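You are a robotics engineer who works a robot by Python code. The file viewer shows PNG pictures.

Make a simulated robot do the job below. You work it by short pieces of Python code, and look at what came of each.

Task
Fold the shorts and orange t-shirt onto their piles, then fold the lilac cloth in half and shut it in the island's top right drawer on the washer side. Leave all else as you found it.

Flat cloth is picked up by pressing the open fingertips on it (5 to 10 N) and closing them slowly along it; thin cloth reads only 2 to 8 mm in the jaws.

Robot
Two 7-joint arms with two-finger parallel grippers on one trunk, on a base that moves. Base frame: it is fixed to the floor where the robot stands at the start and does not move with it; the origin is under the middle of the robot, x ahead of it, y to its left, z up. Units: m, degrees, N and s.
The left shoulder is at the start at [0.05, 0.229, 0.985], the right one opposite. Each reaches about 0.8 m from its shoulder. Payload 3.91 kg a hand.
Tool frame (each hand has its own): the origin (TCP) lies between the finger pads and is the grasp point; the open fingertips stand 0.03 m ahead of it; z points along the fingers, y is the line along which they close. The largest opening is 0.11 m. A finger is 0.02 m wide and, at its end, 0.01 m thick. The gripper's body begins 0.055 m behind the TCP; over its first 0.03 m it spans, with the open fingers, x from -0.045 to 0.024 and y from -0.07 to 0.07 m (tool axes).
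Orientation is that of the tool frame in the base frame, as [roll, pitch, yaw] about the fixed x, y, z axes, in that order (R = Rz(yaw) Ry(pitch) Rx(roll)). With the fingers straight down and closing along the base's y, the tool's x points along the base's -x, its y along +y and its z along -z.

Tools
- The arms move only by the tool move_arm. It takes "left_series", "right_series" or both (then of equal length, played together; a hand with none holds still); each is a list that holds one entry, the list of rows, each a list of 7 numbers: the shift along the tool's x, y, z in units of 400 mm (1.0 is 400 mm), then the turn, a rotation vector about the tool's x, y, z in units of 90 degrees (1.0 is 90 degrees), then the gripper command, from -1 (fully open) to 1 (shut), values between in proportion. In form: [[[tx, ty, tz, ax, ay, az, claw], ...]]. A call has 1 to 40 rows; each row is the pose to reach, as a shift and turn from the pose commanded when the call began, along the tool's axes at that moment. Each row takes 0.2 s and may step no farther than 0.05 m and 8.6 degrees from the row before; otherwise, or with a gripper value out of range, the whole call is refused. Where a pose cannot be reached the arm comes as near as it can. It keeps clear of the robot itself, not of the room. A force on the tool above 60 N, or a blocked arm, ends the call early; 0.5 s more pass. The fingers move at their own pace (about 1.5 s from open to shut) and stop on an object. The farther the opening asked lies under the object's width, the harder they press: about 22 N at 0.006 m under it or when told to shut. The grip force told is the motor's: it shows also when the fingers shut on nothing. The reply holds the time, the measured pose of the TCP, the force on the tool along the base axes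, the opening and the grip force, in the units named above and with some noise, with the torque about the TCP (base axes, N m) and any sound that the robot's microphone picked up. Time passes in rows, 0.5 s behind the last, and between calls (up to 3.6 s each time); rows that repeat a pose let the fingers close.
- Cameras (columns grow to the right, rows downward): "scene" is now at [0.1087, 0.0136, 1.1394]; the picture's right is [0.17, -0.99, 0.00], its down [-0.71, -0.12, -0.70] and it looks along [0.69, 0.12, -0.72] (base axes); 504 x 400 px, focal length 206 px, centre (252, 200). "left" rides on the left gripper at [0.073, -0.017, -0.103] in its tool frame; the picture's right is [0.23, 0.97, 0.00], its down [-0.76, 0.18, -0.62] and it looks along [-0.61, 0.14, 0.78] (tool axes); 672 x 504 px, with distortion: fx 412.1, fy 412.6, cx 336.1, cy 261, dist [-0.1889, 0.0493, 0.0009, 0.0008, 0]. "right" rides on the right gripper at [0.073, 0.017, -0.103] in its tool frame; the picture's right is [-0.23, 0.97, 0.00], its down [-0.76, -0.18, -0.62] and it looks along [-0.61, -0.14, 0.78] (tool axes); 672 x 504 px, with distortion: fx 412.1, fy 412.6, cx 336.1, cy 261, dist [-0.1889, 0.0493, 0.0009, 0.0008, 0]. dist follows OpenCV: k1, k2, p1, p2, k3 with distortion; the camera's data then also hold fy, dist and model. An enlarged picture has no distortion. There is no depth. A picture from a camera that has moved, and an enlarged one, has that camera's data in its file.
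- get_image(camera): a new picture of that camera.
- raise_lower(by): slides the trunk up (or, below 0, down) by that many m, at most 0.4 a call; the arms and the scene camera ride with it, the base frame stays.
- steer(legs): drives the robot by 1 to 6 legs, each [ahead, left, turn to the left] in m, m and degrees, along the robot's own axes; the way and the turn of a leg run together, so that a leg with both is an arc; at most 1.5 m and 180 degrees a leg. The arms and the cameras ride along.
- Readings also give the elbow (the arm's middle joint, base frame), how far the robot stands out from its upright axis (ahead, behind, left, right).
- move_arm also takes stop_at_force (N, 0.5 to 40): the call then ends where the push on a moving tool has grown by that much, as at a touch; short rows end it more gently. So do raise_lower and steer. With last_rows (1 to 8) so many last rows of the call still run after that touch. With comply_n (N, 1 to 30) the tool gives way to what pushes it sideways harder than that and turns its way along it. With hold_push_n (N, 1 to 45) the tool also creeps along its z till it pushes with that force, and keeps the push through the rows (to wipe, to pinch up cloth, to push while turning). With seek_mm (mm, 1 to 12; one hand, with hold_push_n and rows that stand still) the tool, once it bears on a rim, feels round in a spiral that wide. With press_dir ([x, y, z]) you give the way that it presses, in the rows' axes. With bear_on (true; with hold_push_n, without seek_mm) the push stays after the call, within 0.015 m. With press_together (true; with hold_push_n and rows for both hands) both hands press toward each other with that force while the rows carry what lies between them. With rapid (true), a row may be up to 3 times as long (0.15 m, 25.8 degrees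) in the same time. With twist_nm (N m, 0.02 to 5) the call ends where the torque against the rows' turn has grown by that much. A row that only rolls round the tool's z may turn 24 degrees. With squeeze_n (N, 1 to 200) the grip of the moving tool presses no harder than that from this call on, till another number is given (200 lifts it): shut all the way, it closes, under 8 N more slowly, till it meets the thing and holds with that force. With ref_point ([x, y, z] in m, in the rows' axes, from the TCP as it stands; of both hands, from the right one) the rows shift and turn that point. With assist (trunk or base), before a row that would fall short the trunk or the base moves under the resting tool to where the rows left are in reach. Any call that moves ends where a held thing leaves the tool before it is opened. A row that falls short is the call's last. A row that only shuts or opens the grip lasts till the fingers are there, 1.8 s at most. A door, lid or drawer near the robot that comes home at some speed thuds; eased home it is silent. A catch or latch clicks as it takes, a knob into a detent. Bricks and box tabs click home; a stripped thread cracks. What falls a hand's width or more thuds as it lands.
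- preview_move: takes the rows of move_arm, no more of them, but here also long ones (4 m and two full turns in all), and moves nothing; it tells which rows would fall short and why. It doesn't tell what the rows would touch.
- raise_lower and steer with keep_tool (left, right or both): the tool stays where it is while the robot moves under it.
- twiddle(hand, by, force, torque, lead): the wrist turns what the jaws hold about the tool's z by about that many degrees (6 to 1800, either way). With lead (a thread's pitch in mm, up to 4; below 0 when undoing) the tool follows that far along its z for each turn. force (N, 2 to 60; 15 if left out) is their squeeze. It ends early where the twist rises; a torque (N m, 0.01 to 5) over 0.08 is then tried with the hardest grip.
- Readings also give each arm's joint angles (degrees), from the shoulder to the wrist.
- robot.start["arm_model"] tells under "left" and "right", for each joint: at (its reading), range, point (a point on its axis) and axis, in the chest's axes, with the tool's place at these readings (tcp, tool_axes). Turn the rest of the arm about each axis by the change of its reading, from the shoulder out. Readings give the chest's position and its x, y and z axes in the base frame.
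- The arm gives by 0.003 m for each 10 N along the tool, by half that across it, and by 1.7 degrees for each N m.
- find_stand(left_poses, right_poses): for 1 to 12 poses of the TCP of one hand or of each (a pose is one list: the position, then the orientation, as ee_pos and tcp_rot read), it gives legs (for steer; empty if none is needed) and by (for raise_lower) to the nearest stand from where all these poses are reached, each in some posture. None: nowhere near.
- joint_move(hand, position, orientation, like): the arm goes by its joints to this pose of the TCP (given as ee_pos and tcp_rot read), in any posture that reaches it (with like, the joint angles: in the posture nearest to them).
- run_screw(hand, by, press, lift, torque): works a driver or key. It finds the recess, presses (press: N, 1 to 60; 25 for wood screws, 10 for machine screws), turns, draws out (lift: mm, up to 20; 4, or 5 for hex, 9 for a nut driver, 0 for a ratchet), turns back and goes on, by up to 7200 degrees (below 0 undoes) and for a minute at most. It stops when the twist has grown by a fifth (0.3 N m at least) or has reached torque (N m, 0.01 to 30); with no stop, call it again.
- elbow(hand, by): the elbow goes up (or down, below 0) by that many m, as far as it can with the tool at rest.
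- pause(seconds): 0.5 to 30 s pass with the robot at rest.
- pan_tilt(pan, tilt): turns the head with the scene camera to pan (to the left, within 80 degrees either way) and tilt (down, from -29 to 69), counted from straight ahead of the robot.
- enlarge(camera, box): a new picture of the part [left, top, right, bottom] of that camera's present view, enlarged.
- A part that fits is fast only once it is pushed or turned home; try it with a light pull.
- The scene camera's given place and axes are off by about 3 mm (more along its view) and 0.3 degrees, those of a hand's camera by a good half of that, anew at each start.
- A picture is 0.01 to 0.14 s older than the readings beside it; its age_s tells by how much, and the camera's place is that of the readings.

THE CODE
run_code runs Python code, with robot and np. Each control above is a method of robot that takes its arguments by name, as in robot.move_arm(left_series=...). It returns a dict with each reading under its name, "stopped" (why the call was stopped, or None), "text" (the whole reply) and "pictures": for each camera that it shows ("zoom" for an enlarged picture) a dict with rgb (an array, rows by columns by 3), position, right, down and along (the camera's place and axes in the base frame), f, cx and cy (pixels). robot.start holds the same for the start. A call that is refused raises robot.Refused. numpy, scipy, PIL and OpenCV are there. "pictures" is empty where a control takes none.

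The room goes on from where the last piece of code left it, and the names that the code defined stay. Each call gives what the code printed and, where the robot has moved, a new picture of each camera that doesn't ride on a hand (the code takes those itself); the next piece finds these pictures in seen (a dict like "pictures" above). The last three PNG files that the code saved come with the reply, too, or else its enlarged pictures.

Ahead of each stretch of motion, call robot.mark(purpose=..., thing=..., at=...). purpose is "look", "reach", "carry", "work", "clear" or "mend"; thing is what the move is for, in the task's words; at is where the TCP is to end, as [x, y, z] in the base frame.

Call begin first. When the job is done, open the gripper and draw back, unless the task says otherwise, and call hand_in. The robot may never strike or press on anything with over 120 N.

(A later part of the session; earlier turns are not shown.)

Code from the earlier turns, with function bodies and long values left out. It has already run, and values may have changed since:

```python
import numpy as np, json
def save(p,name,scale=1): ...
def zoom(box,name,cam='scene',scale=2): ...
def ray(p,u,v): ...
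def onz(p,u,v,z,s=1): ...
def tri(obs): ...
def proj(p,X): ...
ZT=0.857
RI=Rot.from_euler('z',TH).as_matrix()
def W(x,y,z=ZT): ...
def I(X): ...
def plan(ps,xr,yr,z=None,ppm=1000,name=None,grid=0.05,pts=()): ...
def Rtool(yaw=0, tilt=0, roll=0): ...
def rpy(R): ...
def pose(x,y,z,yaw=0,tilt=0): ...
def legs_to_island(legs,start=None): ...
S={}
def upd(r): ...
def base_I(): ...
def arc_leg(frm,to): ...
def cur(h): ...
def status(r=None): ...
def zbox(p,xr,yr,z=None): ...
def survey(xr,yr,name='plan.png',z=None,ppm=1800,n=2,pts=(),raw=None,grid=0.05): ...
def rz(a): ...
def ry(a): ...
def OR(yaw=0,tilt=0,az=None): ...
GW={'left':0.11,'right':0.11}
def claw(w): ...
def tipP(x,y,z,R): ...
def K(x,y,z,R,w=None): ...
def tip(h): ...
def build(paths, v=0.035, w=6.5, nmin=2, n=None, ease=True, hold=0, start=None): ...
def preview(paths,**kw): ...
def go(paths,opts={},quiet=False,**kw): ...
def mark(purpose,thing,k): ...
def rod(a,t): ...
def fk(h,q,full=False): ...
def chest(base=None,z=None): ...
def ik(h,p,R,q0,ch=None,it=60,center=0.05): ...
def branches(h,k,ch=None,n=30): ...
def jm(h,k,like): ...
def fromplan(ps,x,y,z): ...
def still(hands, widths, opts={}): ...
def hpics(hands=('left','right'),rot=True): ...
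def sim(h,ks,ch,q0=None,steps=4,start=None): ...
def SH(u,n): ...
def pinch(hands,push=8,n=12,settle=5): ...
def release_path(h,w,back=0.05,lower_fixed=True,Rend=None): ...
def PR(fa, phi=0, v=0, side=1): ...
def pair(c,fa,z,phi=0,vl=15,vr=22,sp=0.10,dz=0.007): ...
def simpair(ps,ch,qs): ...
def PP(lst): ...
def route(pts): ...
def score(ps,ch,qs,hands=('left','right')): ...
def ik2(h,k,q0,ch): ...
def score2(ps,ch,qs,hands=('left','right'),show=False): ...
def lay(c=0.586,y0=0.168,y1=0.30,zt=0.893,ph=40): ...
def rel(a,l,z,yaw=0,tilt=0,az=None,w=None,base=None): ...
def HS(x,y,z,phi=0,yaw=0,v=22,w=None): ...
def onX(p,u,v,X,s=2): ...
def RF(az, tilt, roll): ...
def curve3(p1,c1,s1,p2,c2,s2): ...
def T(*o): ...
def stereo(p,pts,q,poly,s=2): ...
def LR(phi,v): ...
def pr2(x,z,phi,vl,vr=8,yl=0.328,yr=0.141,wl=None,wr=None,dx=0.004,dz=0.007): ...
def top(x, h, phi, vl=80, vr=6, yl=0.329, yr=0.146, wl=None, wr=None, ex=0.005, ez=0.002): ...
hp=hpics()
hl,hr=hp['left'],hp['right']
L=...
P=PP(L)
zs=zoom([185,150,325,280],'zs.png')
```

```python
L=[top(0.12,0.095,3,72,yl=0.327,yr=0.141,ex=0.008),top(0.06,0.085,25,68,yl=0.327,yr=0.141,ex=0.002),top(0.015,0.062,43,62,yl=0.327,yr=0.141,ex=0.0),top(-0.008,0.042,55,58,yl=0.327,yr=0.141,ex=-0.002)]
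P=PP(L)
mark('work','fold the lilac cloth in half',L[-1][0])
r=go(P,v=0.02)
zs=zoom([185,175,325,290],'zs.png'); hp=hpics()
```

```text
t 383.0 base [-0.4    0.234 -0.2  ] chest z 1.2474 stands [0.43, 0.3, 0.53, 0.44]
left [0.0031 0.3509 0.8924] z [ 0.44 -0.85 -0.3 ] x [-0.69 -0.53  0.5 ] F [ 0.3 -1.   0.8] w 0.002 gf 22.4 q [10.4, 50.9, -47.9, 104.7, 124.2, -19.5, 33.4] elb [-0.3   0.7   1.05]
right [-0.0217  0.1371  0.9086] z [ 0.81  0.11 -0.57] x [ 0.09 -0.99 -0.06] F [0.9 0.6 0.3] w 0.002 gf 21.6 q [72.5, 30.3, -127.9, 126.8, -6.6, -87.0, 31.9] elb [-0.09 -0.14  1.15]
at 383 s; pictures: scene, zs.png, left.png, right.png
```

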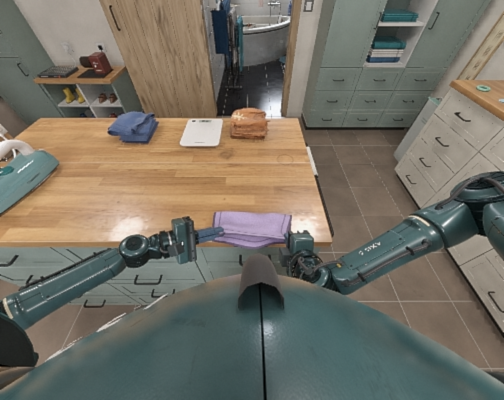

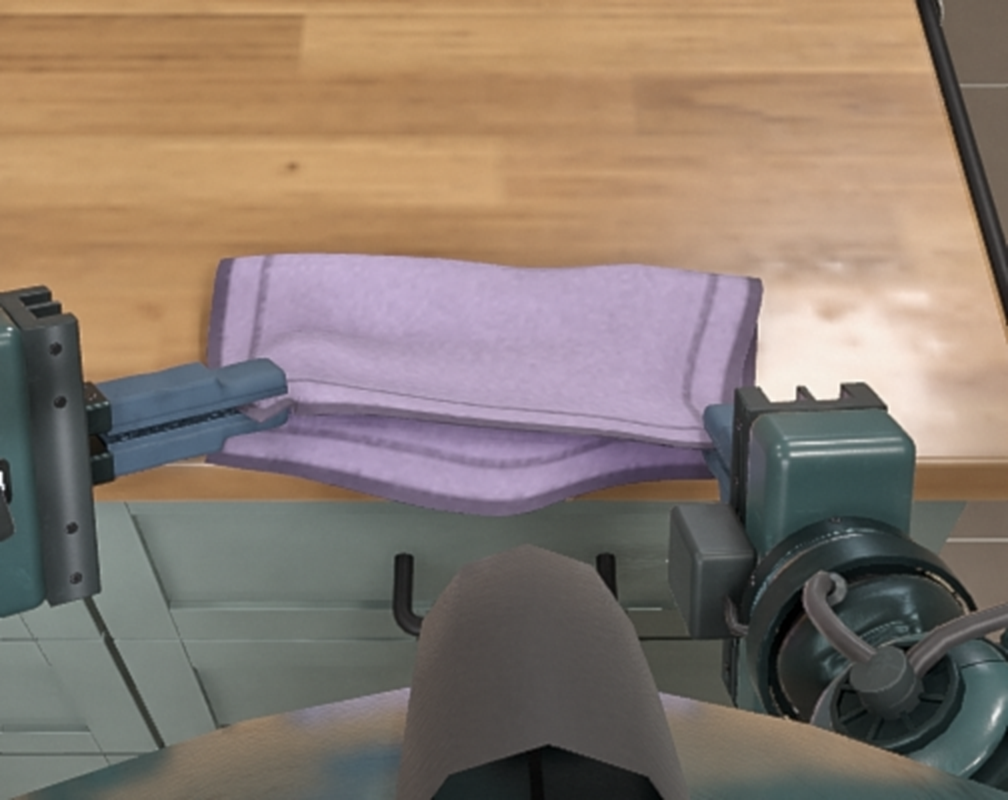

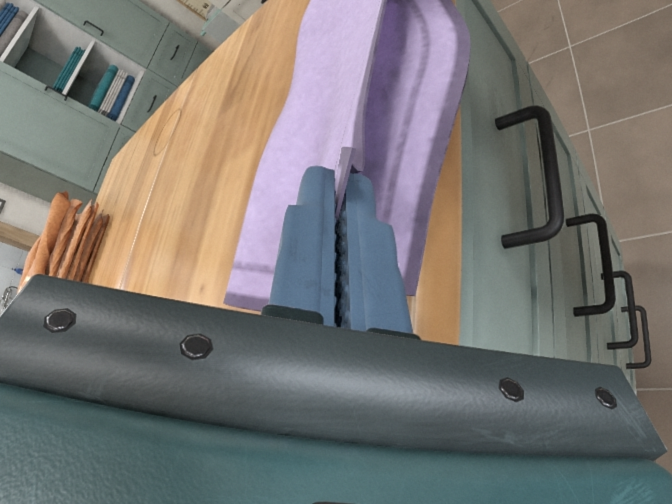

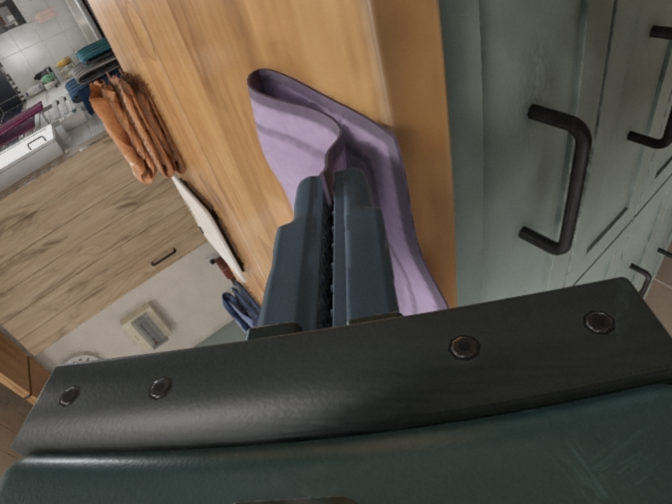

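```python
hl,hr=hp['left'],hp['right']
print('B'); Bc=T((zs,205,461,2),(hl,416,296,1))
print('A'); Ac=T((zs,238,409,2),(hl,346,148,1))
print('foldL'); FL=T((zs,220,260,2),(hl,224,303,1))
print('foldR'); FR=T((zs,762,279,2),(hr,250,75,1))
print('fold mid',I(onz(zs,520,267,ZT+0.008,2)), 'R',I(onz(zs,762,279,ZT+0.012,2)),'L',I(onz(zs,220,260,ZT+0.006,2)))
print('bottom hem',[I(onz(zs,u,v,ZT,2))[:2].round(3) for u,v in [(205,461),(300,477),(400,503),(490,515),(600,488),(700,478)]])
z1=zoom([230,50,470,230],'z1.png',cam='right')
z2=zoom([200,120,460,320],'z2.png',cam='left')
```

```text
B
[0.0072 0.3543 0.8425] [0.0011 0.0011]
A
[-0.0067  0.3296  0.9064] [0.0027 0.0027]
foldL
[0.0965 0.3562 0.8715] [0.0023 0.0023]
foldR
[0.0788 0.1113 0.8781] [0.0004 0.0004]
fold mid [0.0953 0.2178 0.865 ] R [0.0857 0.1088 0.869 ] L [0.1009 0.3562 0.863 ]
bottom hem [array([0.001, 0.352]), array([-0.007,  0.311]), array([-0.019,  0.269]), array([-0.024,  0.232]), array([-0.012,  0.186]), array([-0.007,  0.144])]
at 383 s; pictures: z1.png, z2.png
```

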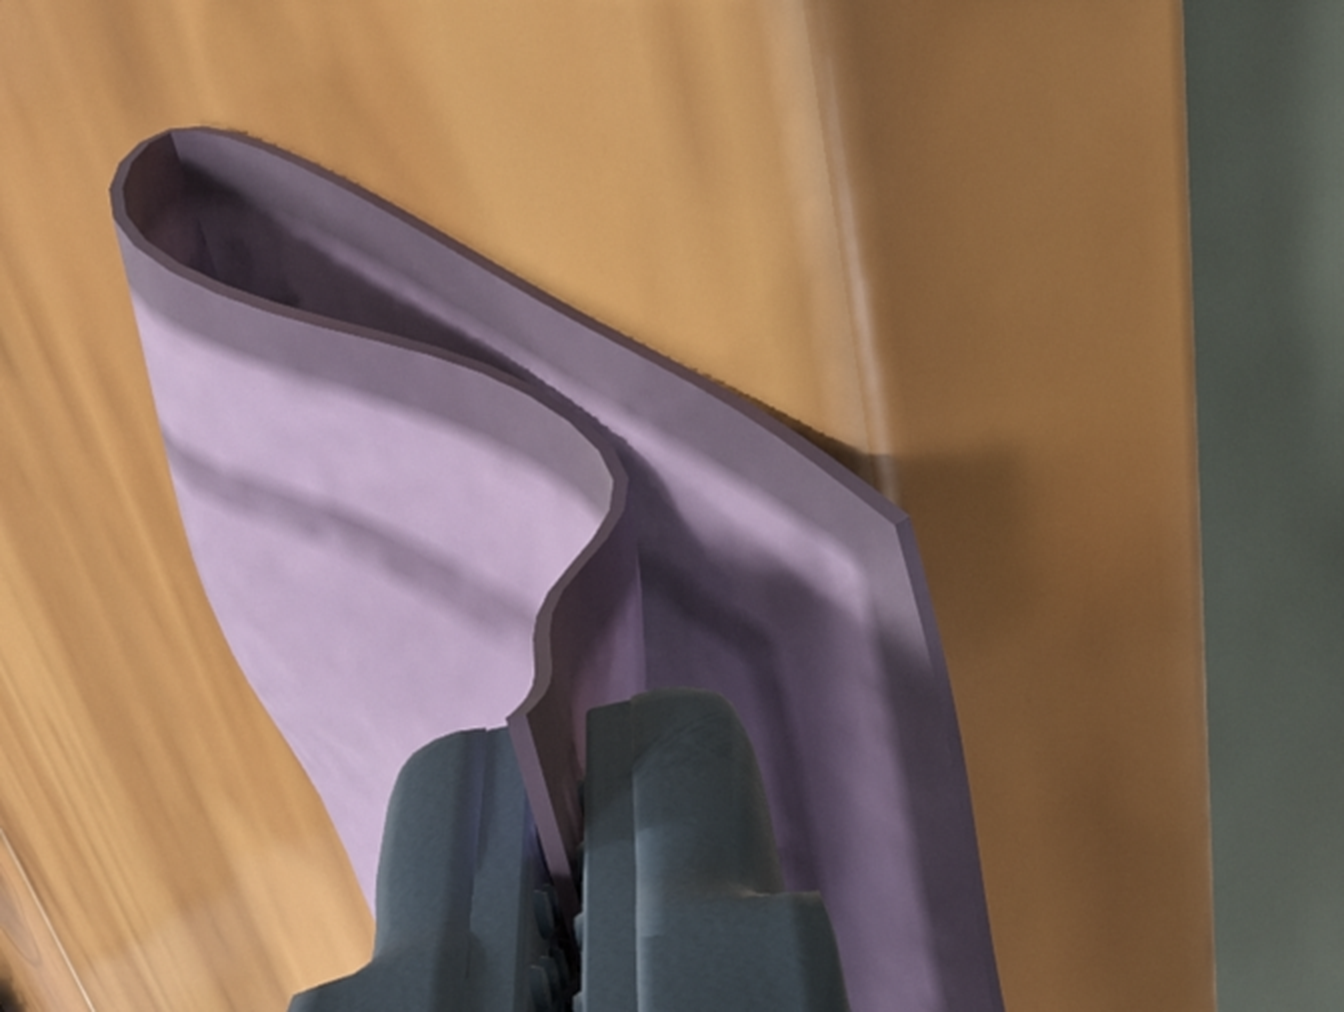

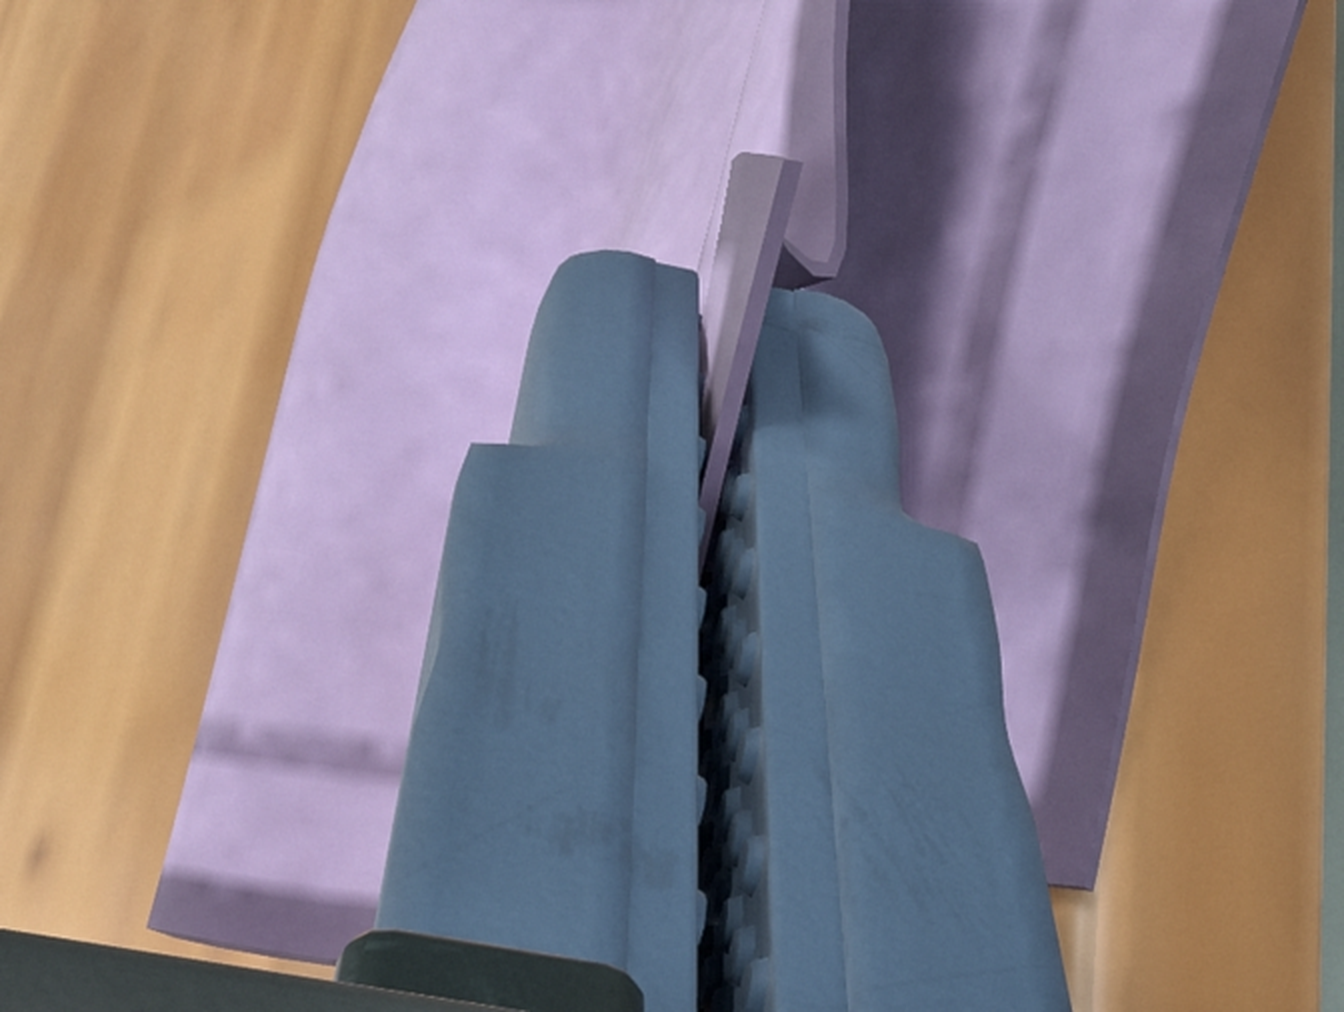

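```python
L=[top(0.032,0.062,42,60,yl=0.328,yr=0.141,ex=0.004),top(0.007,0.038,50,55,yl=0.329,yr=0.14,ex=0.004,ez=0.0)]
P=PP(L)
mark('work','match the corners of the lilac cloth',L[-1][0])
r=go(P,v=0.016)
zs=zoom([185,175,325,290],'zs.png'); hp=hpics()
```

```text
t 384.9 base [-0.4    0.234 -0.2  ] chest z 1.2473 stands [0.44, 0.3, 0.54, 0.45]
left [0.0152 0.3539 0.8877] z [ 0.44 -0.82 -0.37] x [-0.63 -0.57  0.53] F [ 0.3 -1.7  0.7] w 0.002 gf 22.0 q [18.9, 53.2, -56.9, 104.3, 117.9, -15.6, 47.2] elb [-0.27  0.7   1.06]
right [0.001  0.1378 0.9045] z [ 0.76  0.1  -0.64] x [ 0.08 -0.99 -0.07] F [0.7 1.1 0.4] w 0.002 gf 22.3 q [74.9, 31.6, -124.8, 123.9, 1.4, -79.3, 29.3] elb [-0.09 -0.14  1.16]
at 385 s; pictures: scene, zs.png, left.png, right.png
```

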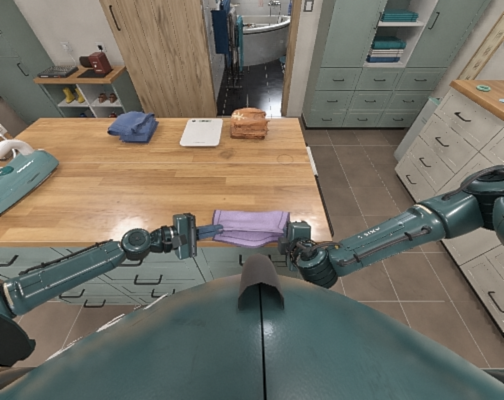

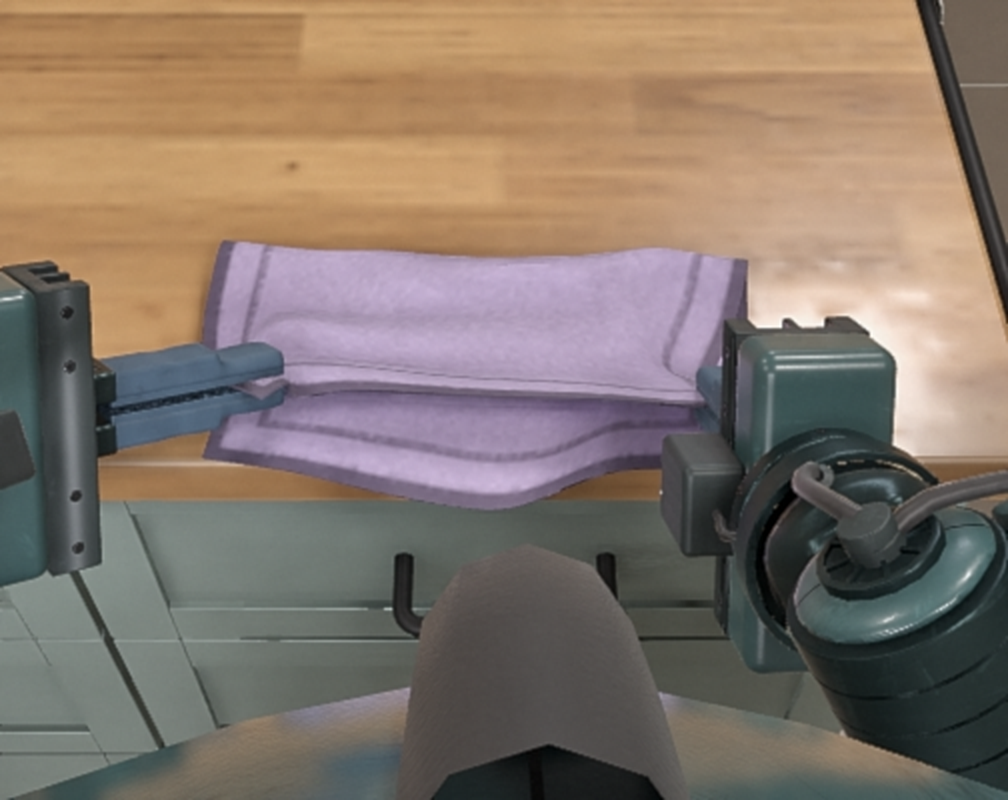

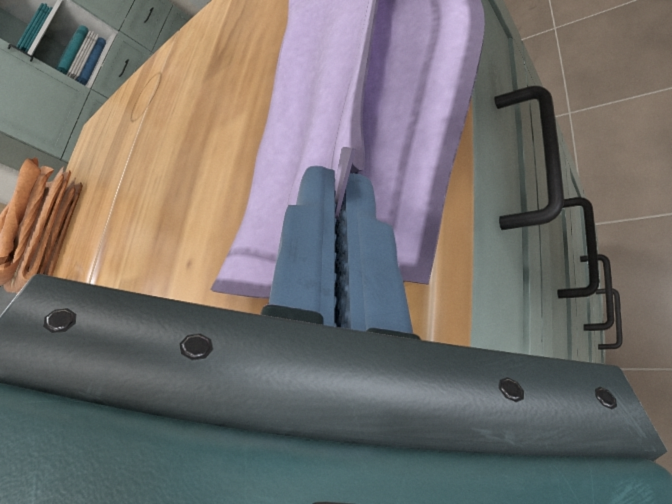

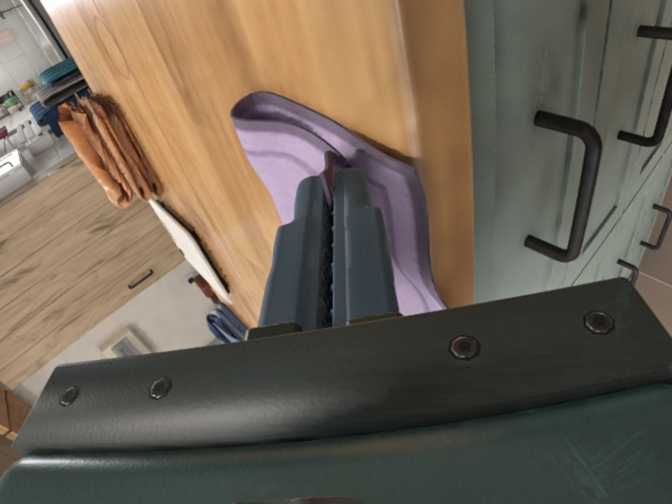

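```python
pl=release_path('left',0.02,0.04); pr=release_path('right',0.02,0.035)
P={'left':[pl[0],pl[0],pl[1],K(-0.04,0.385,0.95,LR(45,30),0.03)],'right':[pr[0],pr[0],pr[1],K(-0.06,0.15,0.935,PR(-90,55,6,-1),0.03)]}
preview(P,v=0.02)
mark('clear','let go of the folded lilac cloth',P['right'][-1])
r=go(P,v=0.02)
zs=zoom([185,175,325,290],'zs.png'); hp=hpics()
```

```text
10 rows; every row is in reach
t 388.0 base [-0.4    0.234 -0.2  ] chest z 1.2476 stands [0.38, 0.3, 0.58, 0.43]
left [-0.059   0.4006  0.9678] z [ 0.62 -0.5  -0.61] x [-0.35 -0.87  0.35] F [0.7 0.2 0.3] w 0.0288 gf 0.1 q [96.2, 67.4, -144.4, 141.2, 163.4, 37.8, 28.8] elb [-0.22  0.75  1.24]
right [-0.0849  0.1459  0.9529] z [ 0.82  0.1  -0.57] x [ 0.09 -0.99 -0.06] F [ 0.3 -0.3  0.3] w 0.029 gf 0.1 q [69.5, 27.3, -126.4, 139.7, -7.0, -104.0, 29.6] elb [-0.09 -0.12  1.14]
at 388 s; pictures: scene, zs.png, left.png, right.png
```

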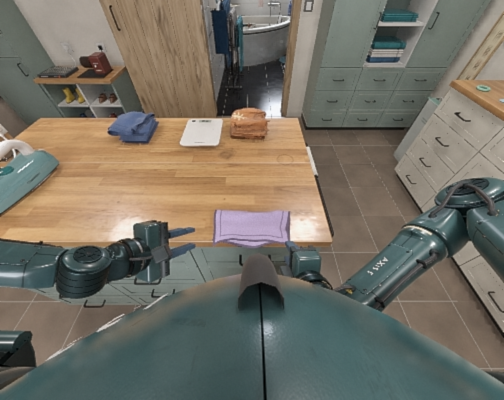

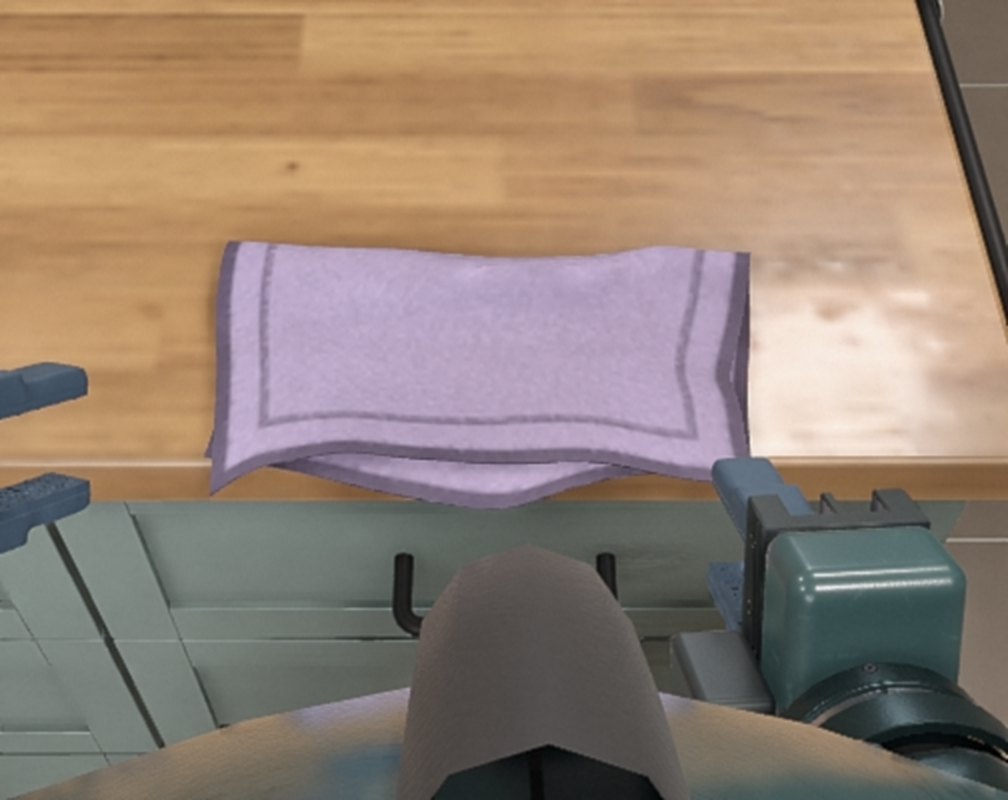

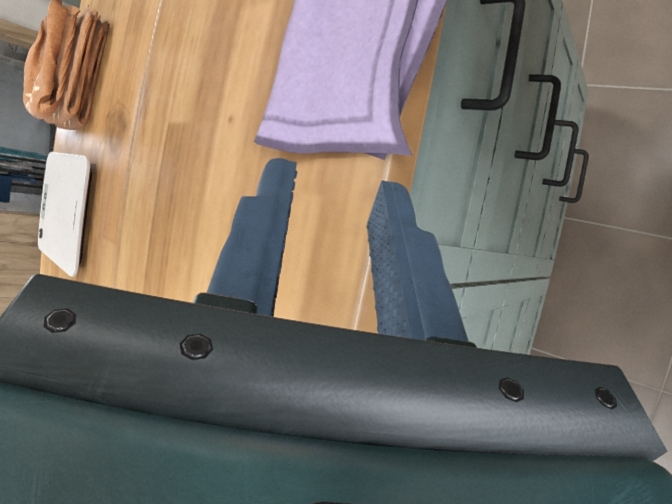

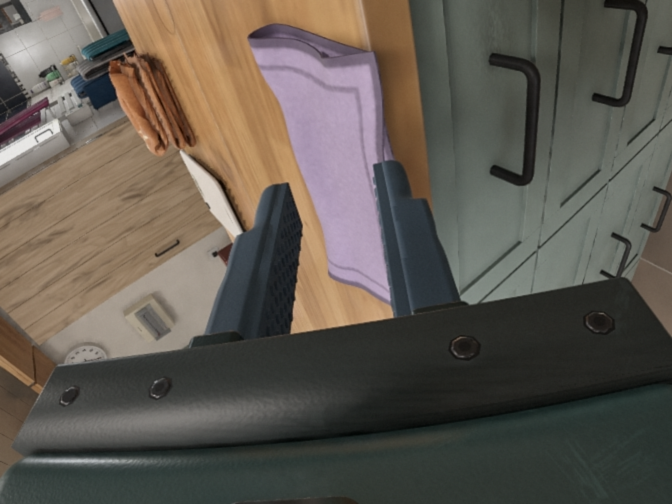

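```python
hr2,hl2=hp['right'],hp['left']
T((hr,531,111,1),(hr2,492,58,1));T((hr,523,232,1),(hr2,493,168,1));T((hr,582,128,1),(hr2,533,68,1));T((hr,563,247,1),(hr2,527,178,1))
print('left'); T((hl,503,241,1),(hl2,463,103,1)); T((hl,553,231,1),(hl2,500,102,1)); T((hl2,463,103,1),(hr2,493,168,1)); T((hl2,500,102,1),(hr2,527,178,1))
print('drawer front'); 
for uv in [(127,505),(180,640),(500,641)]: print(uv,onX(zs,*uv,0.02))
def pr3(x,z,phi,vl=6,vr=6,yl=0.32,yr=0.15,wl=None,wr=None,dx=0.004,dz=0.007):
    return K(x,yl,z,LR(phi,vl),wl),K(x+dx,yr,z+dz,PR(-90,phi,vr,-1),wr)
qs=[np.array(S[h+'_joint angles']) for h in('left','right')]
kw=K(-0.25,0.40,0.97,LR(45,20))
for base,z in [((-0.66,0.234,0),1.15),((-0.66,0.234,0),1.08),((-0.70,0.234,0),1.10)]:
    seq=[(kw,K(-0.2,0.2,0.8,PR(-90,60,0,-1)))]+[(kw,K(x,0.233,0.725,PR(-90,ph,0,-1))) for x,ph in [(0.0,60),(-0.12,60),(-0.24,60),(-0.35,60)]]+[pr3(-0.1,0.92,50),pr3(0.01,0.86,50),pr3(-0.06,0.98,20),pr3(-0.07,0.78,10),pr3(-0.18,0.69,35)]
    print(base,z,score2(seq,chest(base,z),qs,show=(z==1.08)))
```

```text
[0.0211 0.1792 0.7352] [0.0004 0.0004]
[0.0165 0.274  0.7401] [0.0003 0.0003]
[-0.0109  0.1827  0.7301] [0.0005 0.0005]
[-0.0139  0.2751  0.7336] [0.0003 0.0003]
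left
[0.0225 0.2749 0.7137] [0.0014 0.0014]
[-0.0114  0.2716  0.7095] [0.0023 0.0023]
[0.0183 0.2794 0.7327] [0.0029 0.0029]
[-0.0149  0.2767  0.731 ] [0.002 0.002]
drawer front
(127, 505) [0.02   0.4022 0.7791]
(180, 640) [0.02   0.4035 0.6174]
(500, 641) [0.02   0.2253 0.6158]
(-0.66, 0.234, 0) 1.15 [(0.1, (0, 3, 0)), (0.0, (23, 2, 1))]
left 0 0.115 [ 120.   68. -147.  144.  164.   39.   37.]
left 1 0.115 [ 120.   68. -147.  144.  164.   39.   37.]
left 2 0.115 [ 120.   68. -147.  144.  164.   39.   37.]
left 3 0.115 [ 120.   68. -147.  144.  164.   39.   37.]
left 4 0.115 [ 120.   68. -147.  144.  164.   39.   37.]
left 5 0.1173 [ 119.   32. -147.  114.  164.   33.   64.]
left 6 0.0873 [ 109.   18. -147.   81.  164.   13.   75.]
left 7 0.0 [ 122.   19. -122.   77.  113.  -61.  139.]
left 8 0.0 [  98.   16. -122.   70.  105.  -54.  139.]
left 9 0.0001 [ 28.  28. -57. 108.  12. -76. 149.]
right 0 0.0 [  84.   15. -121.  120.   14.  -95.   32.]
right 1 0.0 [  69.    5. -107.   65.    9.  -57.   12.]
right 2 0.0 [  67.   12. -110.   93.    2.  -79.   19.]
right 3 0.0 [ 44.  17. -98. 111. -18. -96.   6.]
right 4 0.0002 [  4.  16. -80. 120. -52. -91. -17.]
right 5 0.0001 [ 45.  17. -39. 114.  14. -95. -47.]
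right 6 0.0 [ 51.  14. -42.  85.  16. -72. -51.]
right 7 0.0 [ 94.  22. -74.  75.  77. -90. -39.]
right 8 0.0 [ 76.  20. -81.  69.  73. -78. -42.]
right 9 0.0 [ 54.  35. -86. 108.  22. -70.  -9.]
(-0.66, 0.234, 0) 1.08 [(0.117, (0, 3, 0)), (0.0, (19, 6, 3))]
(-0.7, 0.234, 0) 1.1 [(0.107, (0, 3, 0)), (0.0, (22, 2, 1))]
at 388 s; pictures: none, as the robot has not moved
```

```python
kh=K(0.002,0.23,0.719,PR(90,62,0,1),0.04)
mark('reach','handle of the top right drawer',kh)
legs=route([(-0.66,0.234,0)]); print(legs)
r=upd(robot.steer(legs=legs)); status(r)
r=upd(robot.raise_lower(by=-0.10,keep_tool='right')); status(r)
kp=K(-0.20,0.27,0.82,PR(90,60,0,1))
ch=chest()
for q0 in ([70,20,-100,110,10,-90,20],[40,25,-60,110,0,-90,-20]):
    q,e,m=ik2('left',kp,np.array(q0,float),ch); print(q.round(),e)
    qa=np.array(S['left_joint angles']); c,Rc=ch
    print([I(c+Rc@fk('left',qa+(q-qa)*s)[0]).round(2) for s in np.linspace(0,1,6)])
```

```text
[[-0.26024836333663626, -0.00026900014244627063, 0.1999999999999993]]
t 390.2 base [-0.657  0.234  0.2  ] chest z 1.2476 stands [0.38, 0.3, 0.58, 0.42]
left [-0.3166  0.4015  0.9677] z [ 0.62 -0.5  -0.61] x [-0.35 -0.87  0.35] F [0.5 0.2 0.8] w 0.0288 gf 0.1 q [96.0, 67.3, -144.2, 141.1, 163.3, 37.6, 29.0] elb [-0.48  0.74  1.25]
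right [-0.3413  0.147   0.9519] z [ 0.81  0.11 -0.57] x [ 0.09 -0.99 -0.06] F [ 0.2 -0.1  0.3] w 0.029 gf 0.1 q [69.4, 27.3, -126.5, 139.6, -7.0, -103.9, 29.7] elb [-0.34 -0.12  1.14]
t 390.9 base [-0.658  0.234  0.2  ] chest z 1.2418 stands [0.39, 0.3, 0.58, 0.43]
left [-0.3168  0.4015  0.9617] z [ 0.62 -0.5  -0.61] x [-0.35 -0.87  0.35] F [0.4 0.4 0.3] w 0.0288 gf 0.1 q [96.0, 67.4, -144.2, 141.1, 163.3, 37.5, 28.9] elb [-0.48  0.75  1.24]
right [-0.3414  0.1467  0.9521] z [ 0.81  0.11 -0.57] x [ 0.09 -0.99 -0.06] F [ 0.1 -0.4  0.2] w 0.029 gf 0.0 q [70.1, 27.4, -126.0, 140.5, -6.2, -104.5, 29.4] elb [-0.34 -0.12  1.13]
[  54.   18. -113.   99.  -13.  -85.   23.] 8.609481395137961e-07
[array([-0.32,  0.4 ,  0.96]), array([-0.36,  0.32,  0.95]), array([-0.42,  0.3 ,  0.88]), array([-0.4 ,  0.32,  0.8 ]), array([-0.31,  0.31,  0.78]), array([-0.23,  0.27,  0.84])]
[ 26.  21. -80.  99. -31. -75.  -2.] 3.1487847124467646e-07
[array([-0.32,  0.4 ,  0.96]), array([-0.35,  0.3 ,  0.96]), array([-0.4 ,  0.26,  0.91]), array([-0.38,  0.24,  0.84]), array([-0.3 ,  0.23,  0.81]), array([-0.23,  0.27,  0.84])]
at 391 s; pictures: scene
```

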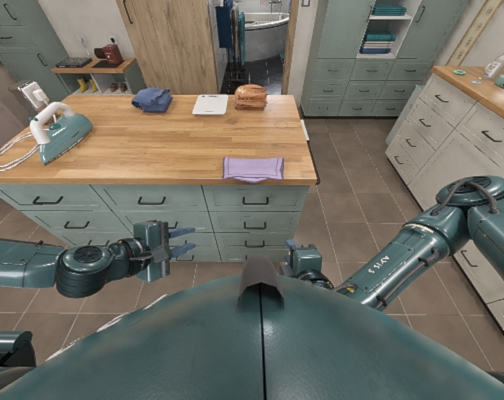

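```python
mark('reach','handle of the top right drawer',kh)
r=upd(robot.raise_lower(by=-0.095))
kp=K(-0.20,0.27,0.82,PR(90,60,0,1))
q,e,m=ik2('left',kp,np.array([60,20,-110,105,0,-88,20.]),chest()); print(q.round(),e)
r=jm('left',kp,q); status(r)
zd=zoom([195,145,325,255],'zd.png')
```

```text
[ 51.  23. -96. 115. -11. -92.   6.] 2.3206737502650117e-05
t 397.1 base [-0.658  0.234  0.2  ] chest z 1.1459 stands [0.47, 0.3, 0.39, 0.43]
left [-0.2268  0.2698  0.8357] z [ 0.87 -0.   -0.5 ] x [0. 1. 0.] F [0.1 0.4 0.2] w 0.0288 gf 0.0 q [49.1, 23.5, -94.3, 115.0, -12.7, -92.0, 3.3] elb [-0.39  0.57  0.95]
right [-0.3412  0.147   0.8572] z [ 0.81  0.11 -0.57] x [ 0.09 -0.99 -0.06] F [ 0.1 -0.4  0.7] w 0.029 gf 0.1 q [70.0, 27.5, -125.7, 140.6, -6.2, -104.5, 29.1] elb [-0.34 -0.12  1.04]
at 397 s; pictures: scene, zd.png
```

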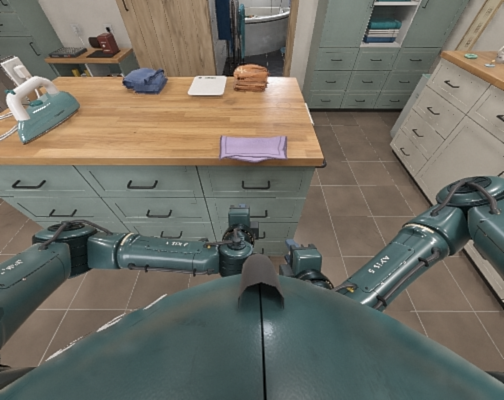

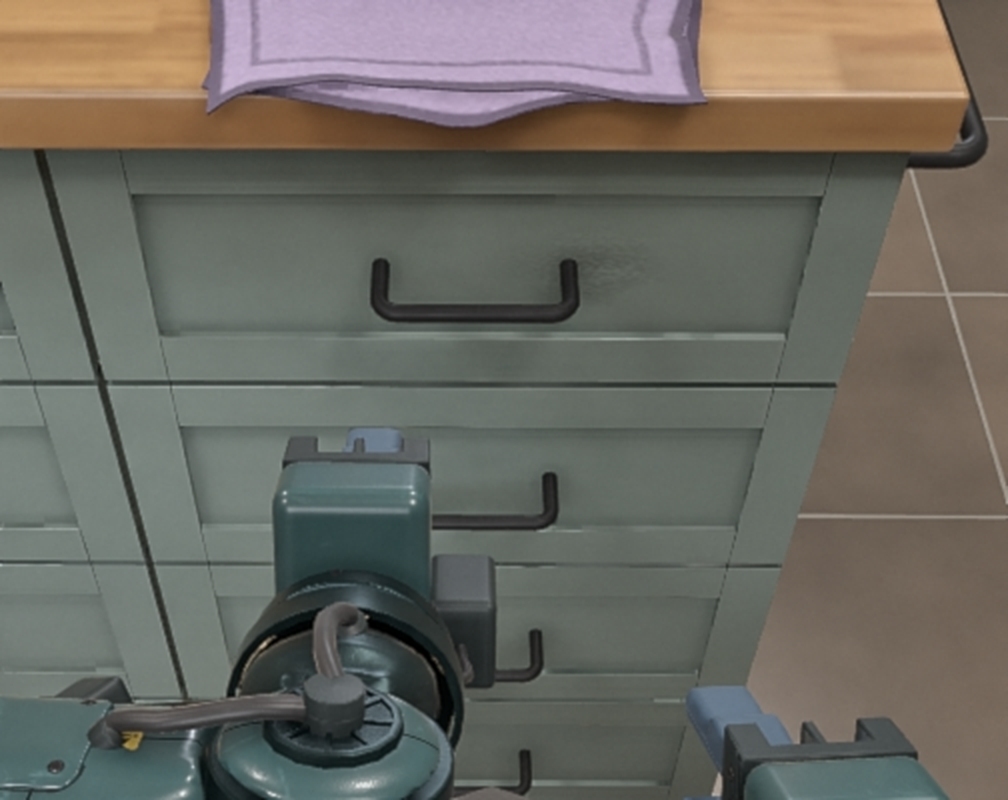

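```python
print('edge',[I(onz(zd,u,v,ZT,2)).round(4) for u,v in [(20,93),(760,93),(967,95)]])
print('bar',onX(zd,475,313,-0.013),'feet',onX(zd,380,264,0.02),onX(zd,569,264,0.02),'gap',onX(zd,475,383,0.02), 'sides',onX(zd,100,383,0.02),onX(zd,835,386,0.02))
h0=hpics(('left',))['left']
Rh=PR(90,62,0,1); dh=RI.T@Rh[:,2]; gh=np.array([-0.013,0.23,0.726])+0.016*dh
P={'left':[K(-0.13,0.245,0.785,Rh,0.04),K(*(gh-0.06*dh),Rh,0.04)],'right':[K(-0.25,0.11,0.90,PR(-90,52,8,-1),0.03),K(-0.15,0.09,0.97,PR(-90,48,10,-1),0.03)]}
preview(P)
r=go(P)
h1=hpics(('left',))['left']; save(h0,'h0.png')
```

```text
edge [array([-0.0017,  0.4331,  0.857 ]), array([0.    , 0.0932, 0.857 ]), array([-0.0009, -0.0016,  0.857 ])]
bar [-0.013   0.2222  0.7229] feet [0.02   0.2729 0.7258] [0.02   0.1717 0.7263] gap [0.02   0.2205 0.6282] sides [0.02   0.4404 0.6268] [0.02   0.0098 0.6268]
8 rows; right hand would fall short: row 3 (row 3: joint 4 at its end (1 is at the shoulder); short by 0.011 m and 0.0 degrees; another posture of the arm reaches the last pose; with assist the robot looks for a place from which the rows are in reach)
t 398.2 base [-0.658  0.234  0.2  ] chest z 1.1459 stands [0.53, 0.3, 0.36, 0.49]
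left [-0.1713  0.2501  0.806 ] z [ 0.88  0.   -0.48] x [-0.  1.  0.] F [0.5 0.6 0.6] w 0.0378 gf 0.0 q [49.6, 18.3, -92.7, 99.5, -12.6, -82.0, 4.2] elb [-0.38  0.54  0.95]
right [-0.2947  0.1177  0.8971] z [ 0.79  0.13 -0.6 ] x [ 0.1  -0.99 -0.08] F [ 0.2 -0.4  0.7] w 0.029 gf 0.1 q [81.5, 40.6, -121.0, 143.8, 3.7, -89.4, 23.9] elb [-0.36 -0.18  1.1 ]
at 398 s; pictures: scene, left.png, h0.png
```

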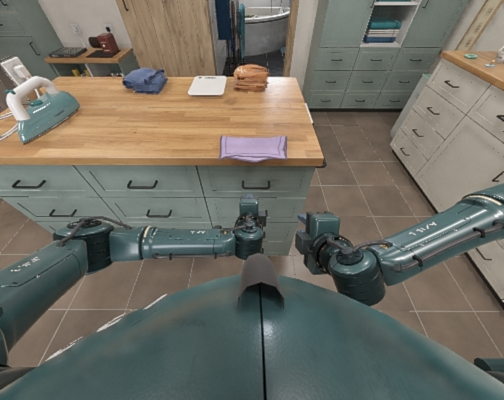

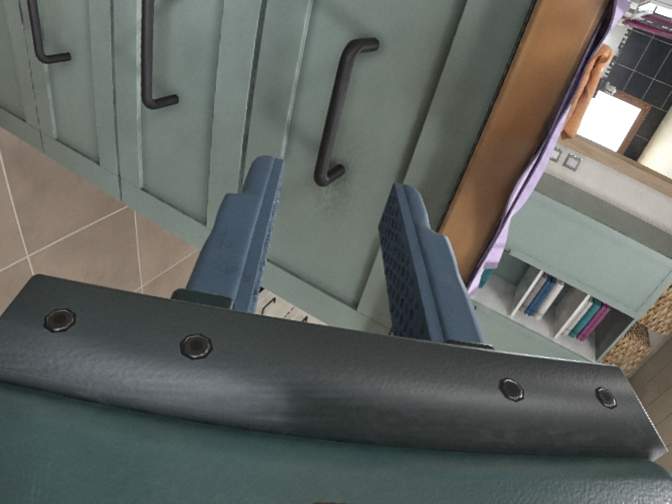

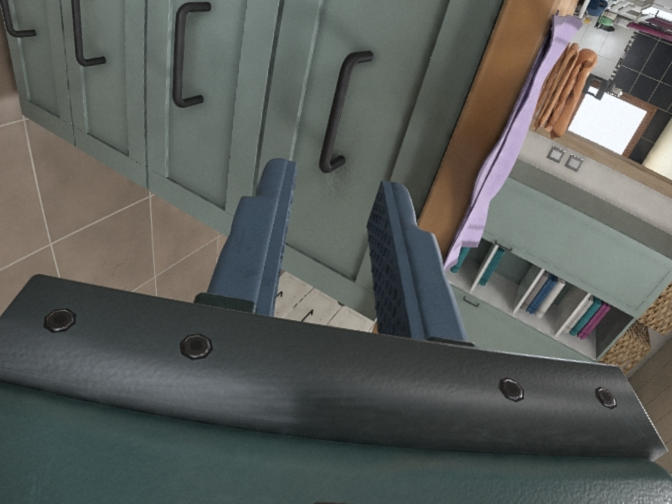

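```python
a=T((h0,349,60,1),(h1,351,47,1),(zd,385,308,2)); b=T((h0,325,167,1),(h1,321,180,1),(zd,566,308,2))
T((h0,371,56,1),(h1,377,44,1),(zd,380,264,2));T((h0,341,161,1),(h1,341,169,1),(zd,569,264,2))
for uv in [(351,47),(334,115),(321,180)]: print(onX(h1,*uv,-0.013,1))
gh=np.array([-0.013,0.224,0.725])+0.017*dh
P={'left':[K(*(gh-0.06*dh),Rh,0.04),K(*gh,Rh,0.036)],'right':[K(-0.19,0.095,0.925,PR(-90,48,10,-1),0.03),K(-0.13,0.09,0.97,PR(-90,46,10,-1),0.03)]}
r=preview(P,v=0.03)
```

```text
[-0.0013  0.273   0.7167] [0.001  0.0027 0.0036]
[-0.0066  0.175   0.7214] [0.0009 0.0003 0.0011]
[0.0241 0.2767 0.7242] [0.0015 0.0025 0.004 ]
[0.0268 0.1723 0.7213] [0.0004 0.0018 0.0018]
[-0.013   0.2776  0.7232]
[-0.013   0.2301  0.7228]
[-0.013   0.1787  0.7247]
8 rows; every row is in reach
at 398 s; pictures: scene
```

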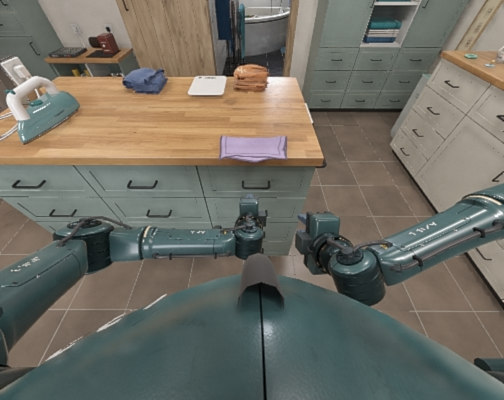

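```python
gh=np.array([-0.010,0.225,0.722])+0.016*dh
P={'left':[K(*(gh-0.06*dh),Rh,0.034),K(*gh,Rh,0.032)],'right':[K(-0.19,0.095,0.925,PR(-90,48,10,-1),0.03),K(-0.13,0.09,0.97,PR(-90,46,10,-1),0.03)]}
mark('reach','handle of the top right drawer',P['left'][-1])
r=go(P,v=0.028)
h2=hpics(('left',))['left']
```

```text
t 400.9 base [-0.658  0.234  0.2  ] chest z 1.1463 stands [0.67, 0.3, 0.3, 0.52]
left [-0.0273  0.2241  0.7307] z [ 0.89  0.   -0.46] x [-0.01  1.   -0.  ] F [-13.9   4.8   5.8] w 0.0317 gf 0.0 q [51.9, -2.8, -91.5, 44.5, -14.3, -48.5, 11.3] elb [-0.37  0.43  0.96]
right [-0.151   0.0839  0.99  ] z [ 0.71  0.17 -0.68] x [ 0.13 -0.98 -0.12] F [ 0.2 -0.3  0.1] w 0.029 gf 0.1 q [105.7, 49.6, -113.6, 123.2, 44.5, -56.3, -2.0] elb [-0.4  -0.22  1.2 ]
at 401 s; pictures: scene, left.png
```

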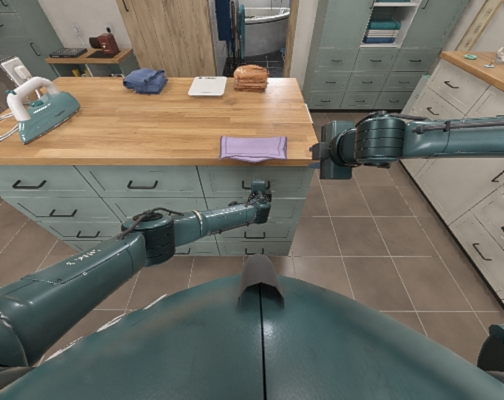

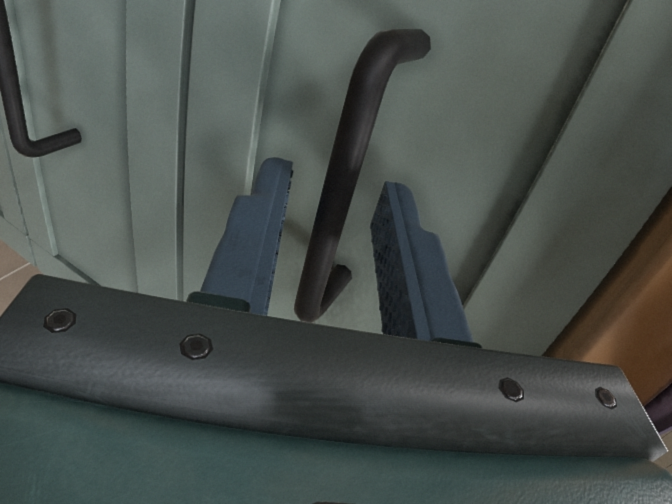

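```python
p,R=cur('left')
for o in [((h1,351,47,1),(h2,378,45,1),(h0,349,60,1)),((h1,321,180,1),(h2,310,310,1),(h0,325,167,1)),((h1,377,44,1),(h2,426,42,1),(h0,371,56,1))]:
    X=T(*o); print('   tool',(R.T@(X-p)).round(4))
print(tip('left'))
```

```text
[-0.0172  0.2787  0.7246] [0.0006 0.0022 0.0017]
   tool [ 0.0545 -0.0006  0.012 ]
[-0.0149  0.1799  0.7253] [0.0003 0.0008 0.0006]
   tool [-0.0443  0.0007  0.0133]
[0.0169 0.2804 0.7278] [0.0005 0.0015 0.001 ]
   tool [0.0561 0.0178 0.0409]
[-0.0006  0.2242  0.717 ]
at 401 s; pictures: none, as the robot has not moved
```

```python
p,R=cur('left'); d=R.T@(RI@np.array([-0.0045,0,0.001]))/0.4
rows=[[*map(float,d),0,0,0,claw(w)] for w in (0.02,0.0,0.0)]
mark('work','grip the drawer handle',p)
r=upd(robot.move_arm(left_series=[rows])); GW['left']=0; status(r)
```

```text
t 402.0 base [-0.658  0.234  0.2  ] chest z 1.1463 stands [0.67, 0.3, 0.3, 0.52]
left [-0.0265  0.2235  0.7291] z [ 0.88 -0.   -0.47] x [-0.    1.   -0.01] F [ 2.  -0.5  0.2] w 0.0099 gf 22.1 q [52.0, -2.6, -91.2, 44.8, -13.6, -48.1, 10.6] elb [-0.36  0.43  0.96]
right [-0.1499  0.0838  0.9892] z [ 0.71  0.17 -0.68] x [ 0.13 -0.98 -0.12] F [ 0.6 -0.7  0.3] w 0.029 gf 0.0 q [105.7, 49.6, -113.6, 123.2, 44.5, -56.3, -2.0] elb [-0.4  -0.22  1.2 ]
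at 402 s; pictures: scene
```

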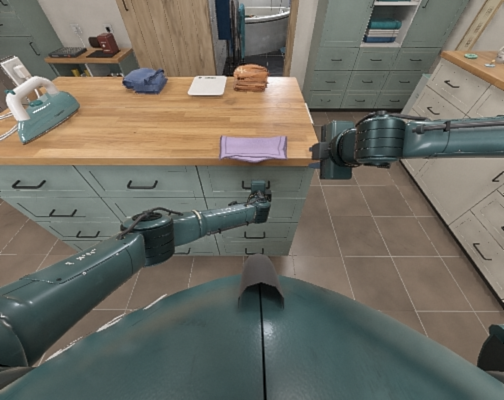

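```python
p,R=cur('left'); k=(p+RI@np.array([-0.26,0,0]),R,0)
P={'left':[k]}; preview(P,v=0.02)
mark('work','pull the top right drawer open',k)
r=go(P,opts=dict(comply_n=6),v=0.02)
zd=zoom([185,125,335,275],'zd.png'); hp=hpics(('right',))
```

```text
15 rows; every row is in reach
t 405.5 base [-0.658  0.234  0.2  ] chest z 1.1464 stands [0.55, 0.3, 0.33, 0.52]
left [-0.2755  0.2233  0.7343] z [ 0.89  0.01 -0.46] x [-0.02  1.   -0.01] F [23.  -5.7  5.6] w 0.0099 gf 21.6 q [32.9, 13.0, -97.5, 96.3, -31.4, -88.5, 10.4] elb [-0.44  0.51  0.89]
right [-0.149   0.0838  0.9888] z [ 0.71  0.17 -0.68] x [ 0.13 -0.98 -0.12] F [ 0.3 -0.5  0.3] w 0.029 gf 0.1 q [105.6, 49.6, -113.6, 123.2, 44.4, -56.3, -2.0] elb [-0.4  -0.22  1.2 ]
at 406 s; pictures: scene, zd.png, right.png
```

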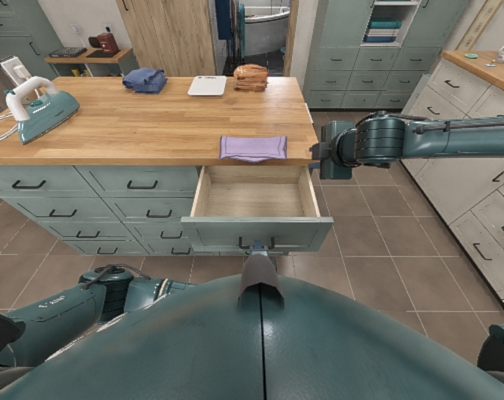

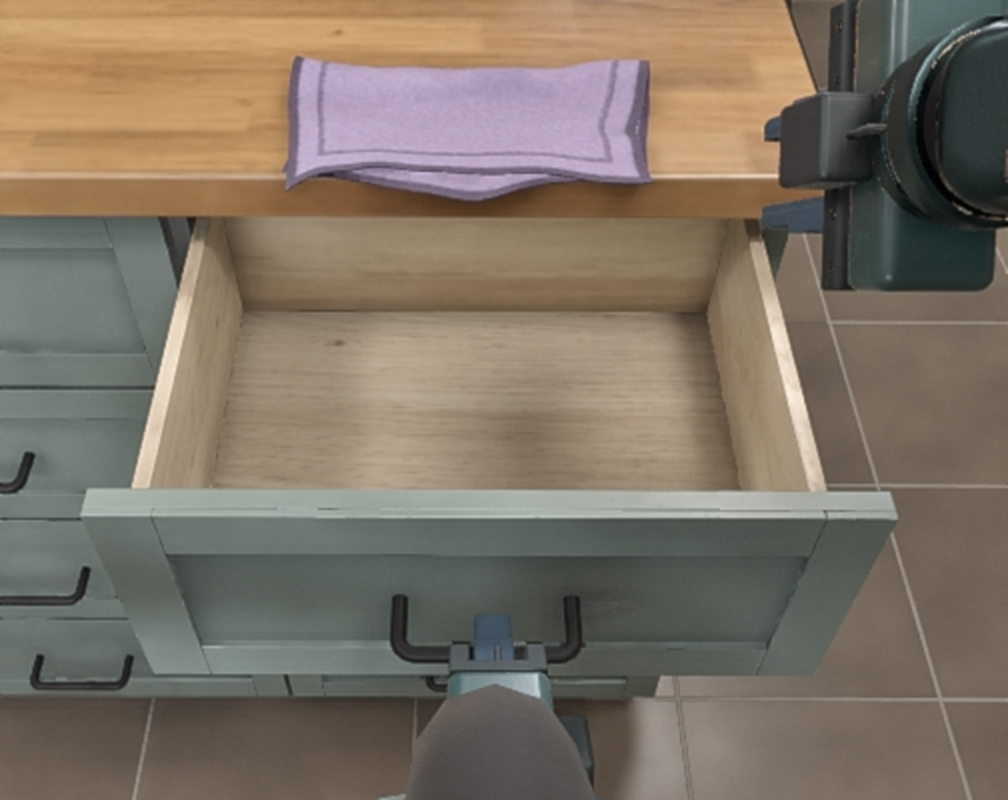

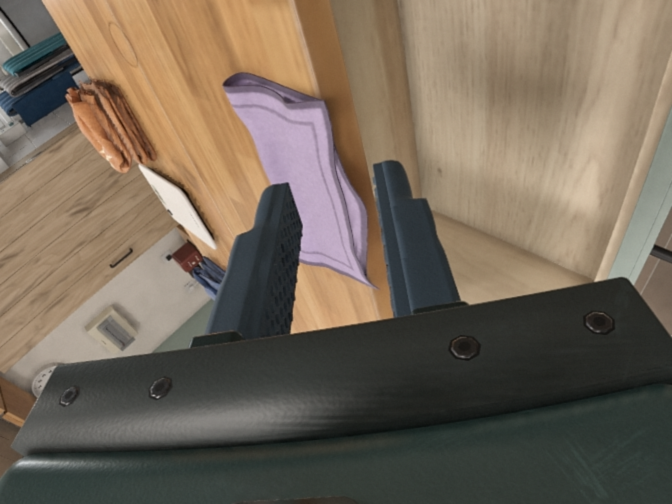

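```python
hr=hp['right']
X=T((zd,244,311,2),(hr,437,213,1)); zf=X[2]
T((zd,338,343,2),(hr,439,172,1))
for z in (zf,0.66,0.65):
    print(z,[I(onz(zd,u,v,z,2))[:2].round(3) for u,v in [(244,311),(707,314),(214,487),(738,489)]])
for x in (-0.236,): print('front outer top',onX(zd,82,517,x),onX(zd,896,519,x),'bottom',onX(zd,155,673,x),onX(zd,818,675,x))
zt=onX(zd,82,517,-0.236)[2]
print('front inner top',I(onz(zd,87,490,zt,2)),I(onz(zd,890,492,zt,2)))
for z in (0.78,0.79,0.80,0.81):
    print(z,[I(onz(zd,u,v,z,2))[:2].round(3) for u,v in [(147,487),(210,220),(812,490),(745,220)]])
z1=zoom([400,150,672,330],'z1.png',cam='right')
```

```text
[0.0329 0.4017 0.6958] [0.0039 0.0039]
[0.0253 0.3327 0.6814] [0.0049 0.0049]
0.6957592678230698 [array([0.038, 0.403]), array([0.037, 0.051]), array([-0.125,  0.402]), array([-0.125,  0.053])]
0.66 [array([0.073, 0.413]), array([0.072, 0.04 ]), array([-0.1  ,  0.412]), array([-0.1  ,  0.042])]
0.65 [array([0.083, 0.416]), array([0.082, 0.037]), array([-0.093,  0.414]), array([-0.093,  0.039])]
front outer top [-0.236   0.4301  0.825 ] [-0.236   0.0148  0.8263] bottom [-0.236   0.4308  0.6478] [-0.236   0.0105  0.6495]
front inner top [-0.2192  0.4313  0.825 ] [-0.2183  0.0131  0.825 ]
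0.78 [array([-0.185,  0.416]), array([0.045, 0.415]), array([-0.185,  0.036]), array([0.047, 0.037])]
0.79 [array([-0.192,  0.413]), array([0.034, 0.412]), array([-0.193,  0.04 ]), array([0.036, 0.041])]
0.8 [array([-0.199,  0.409]), array([0.022, 0.408]), array([-0.2  ,  0.044]), array([0.024, 0.045])]
0.81 [array([-0.206,  0.406]), array([0.011, 0.405]), array([-0.207,  0.048]), array([0.012, 0.049])]
at 406 s; pictures: z1.png
```

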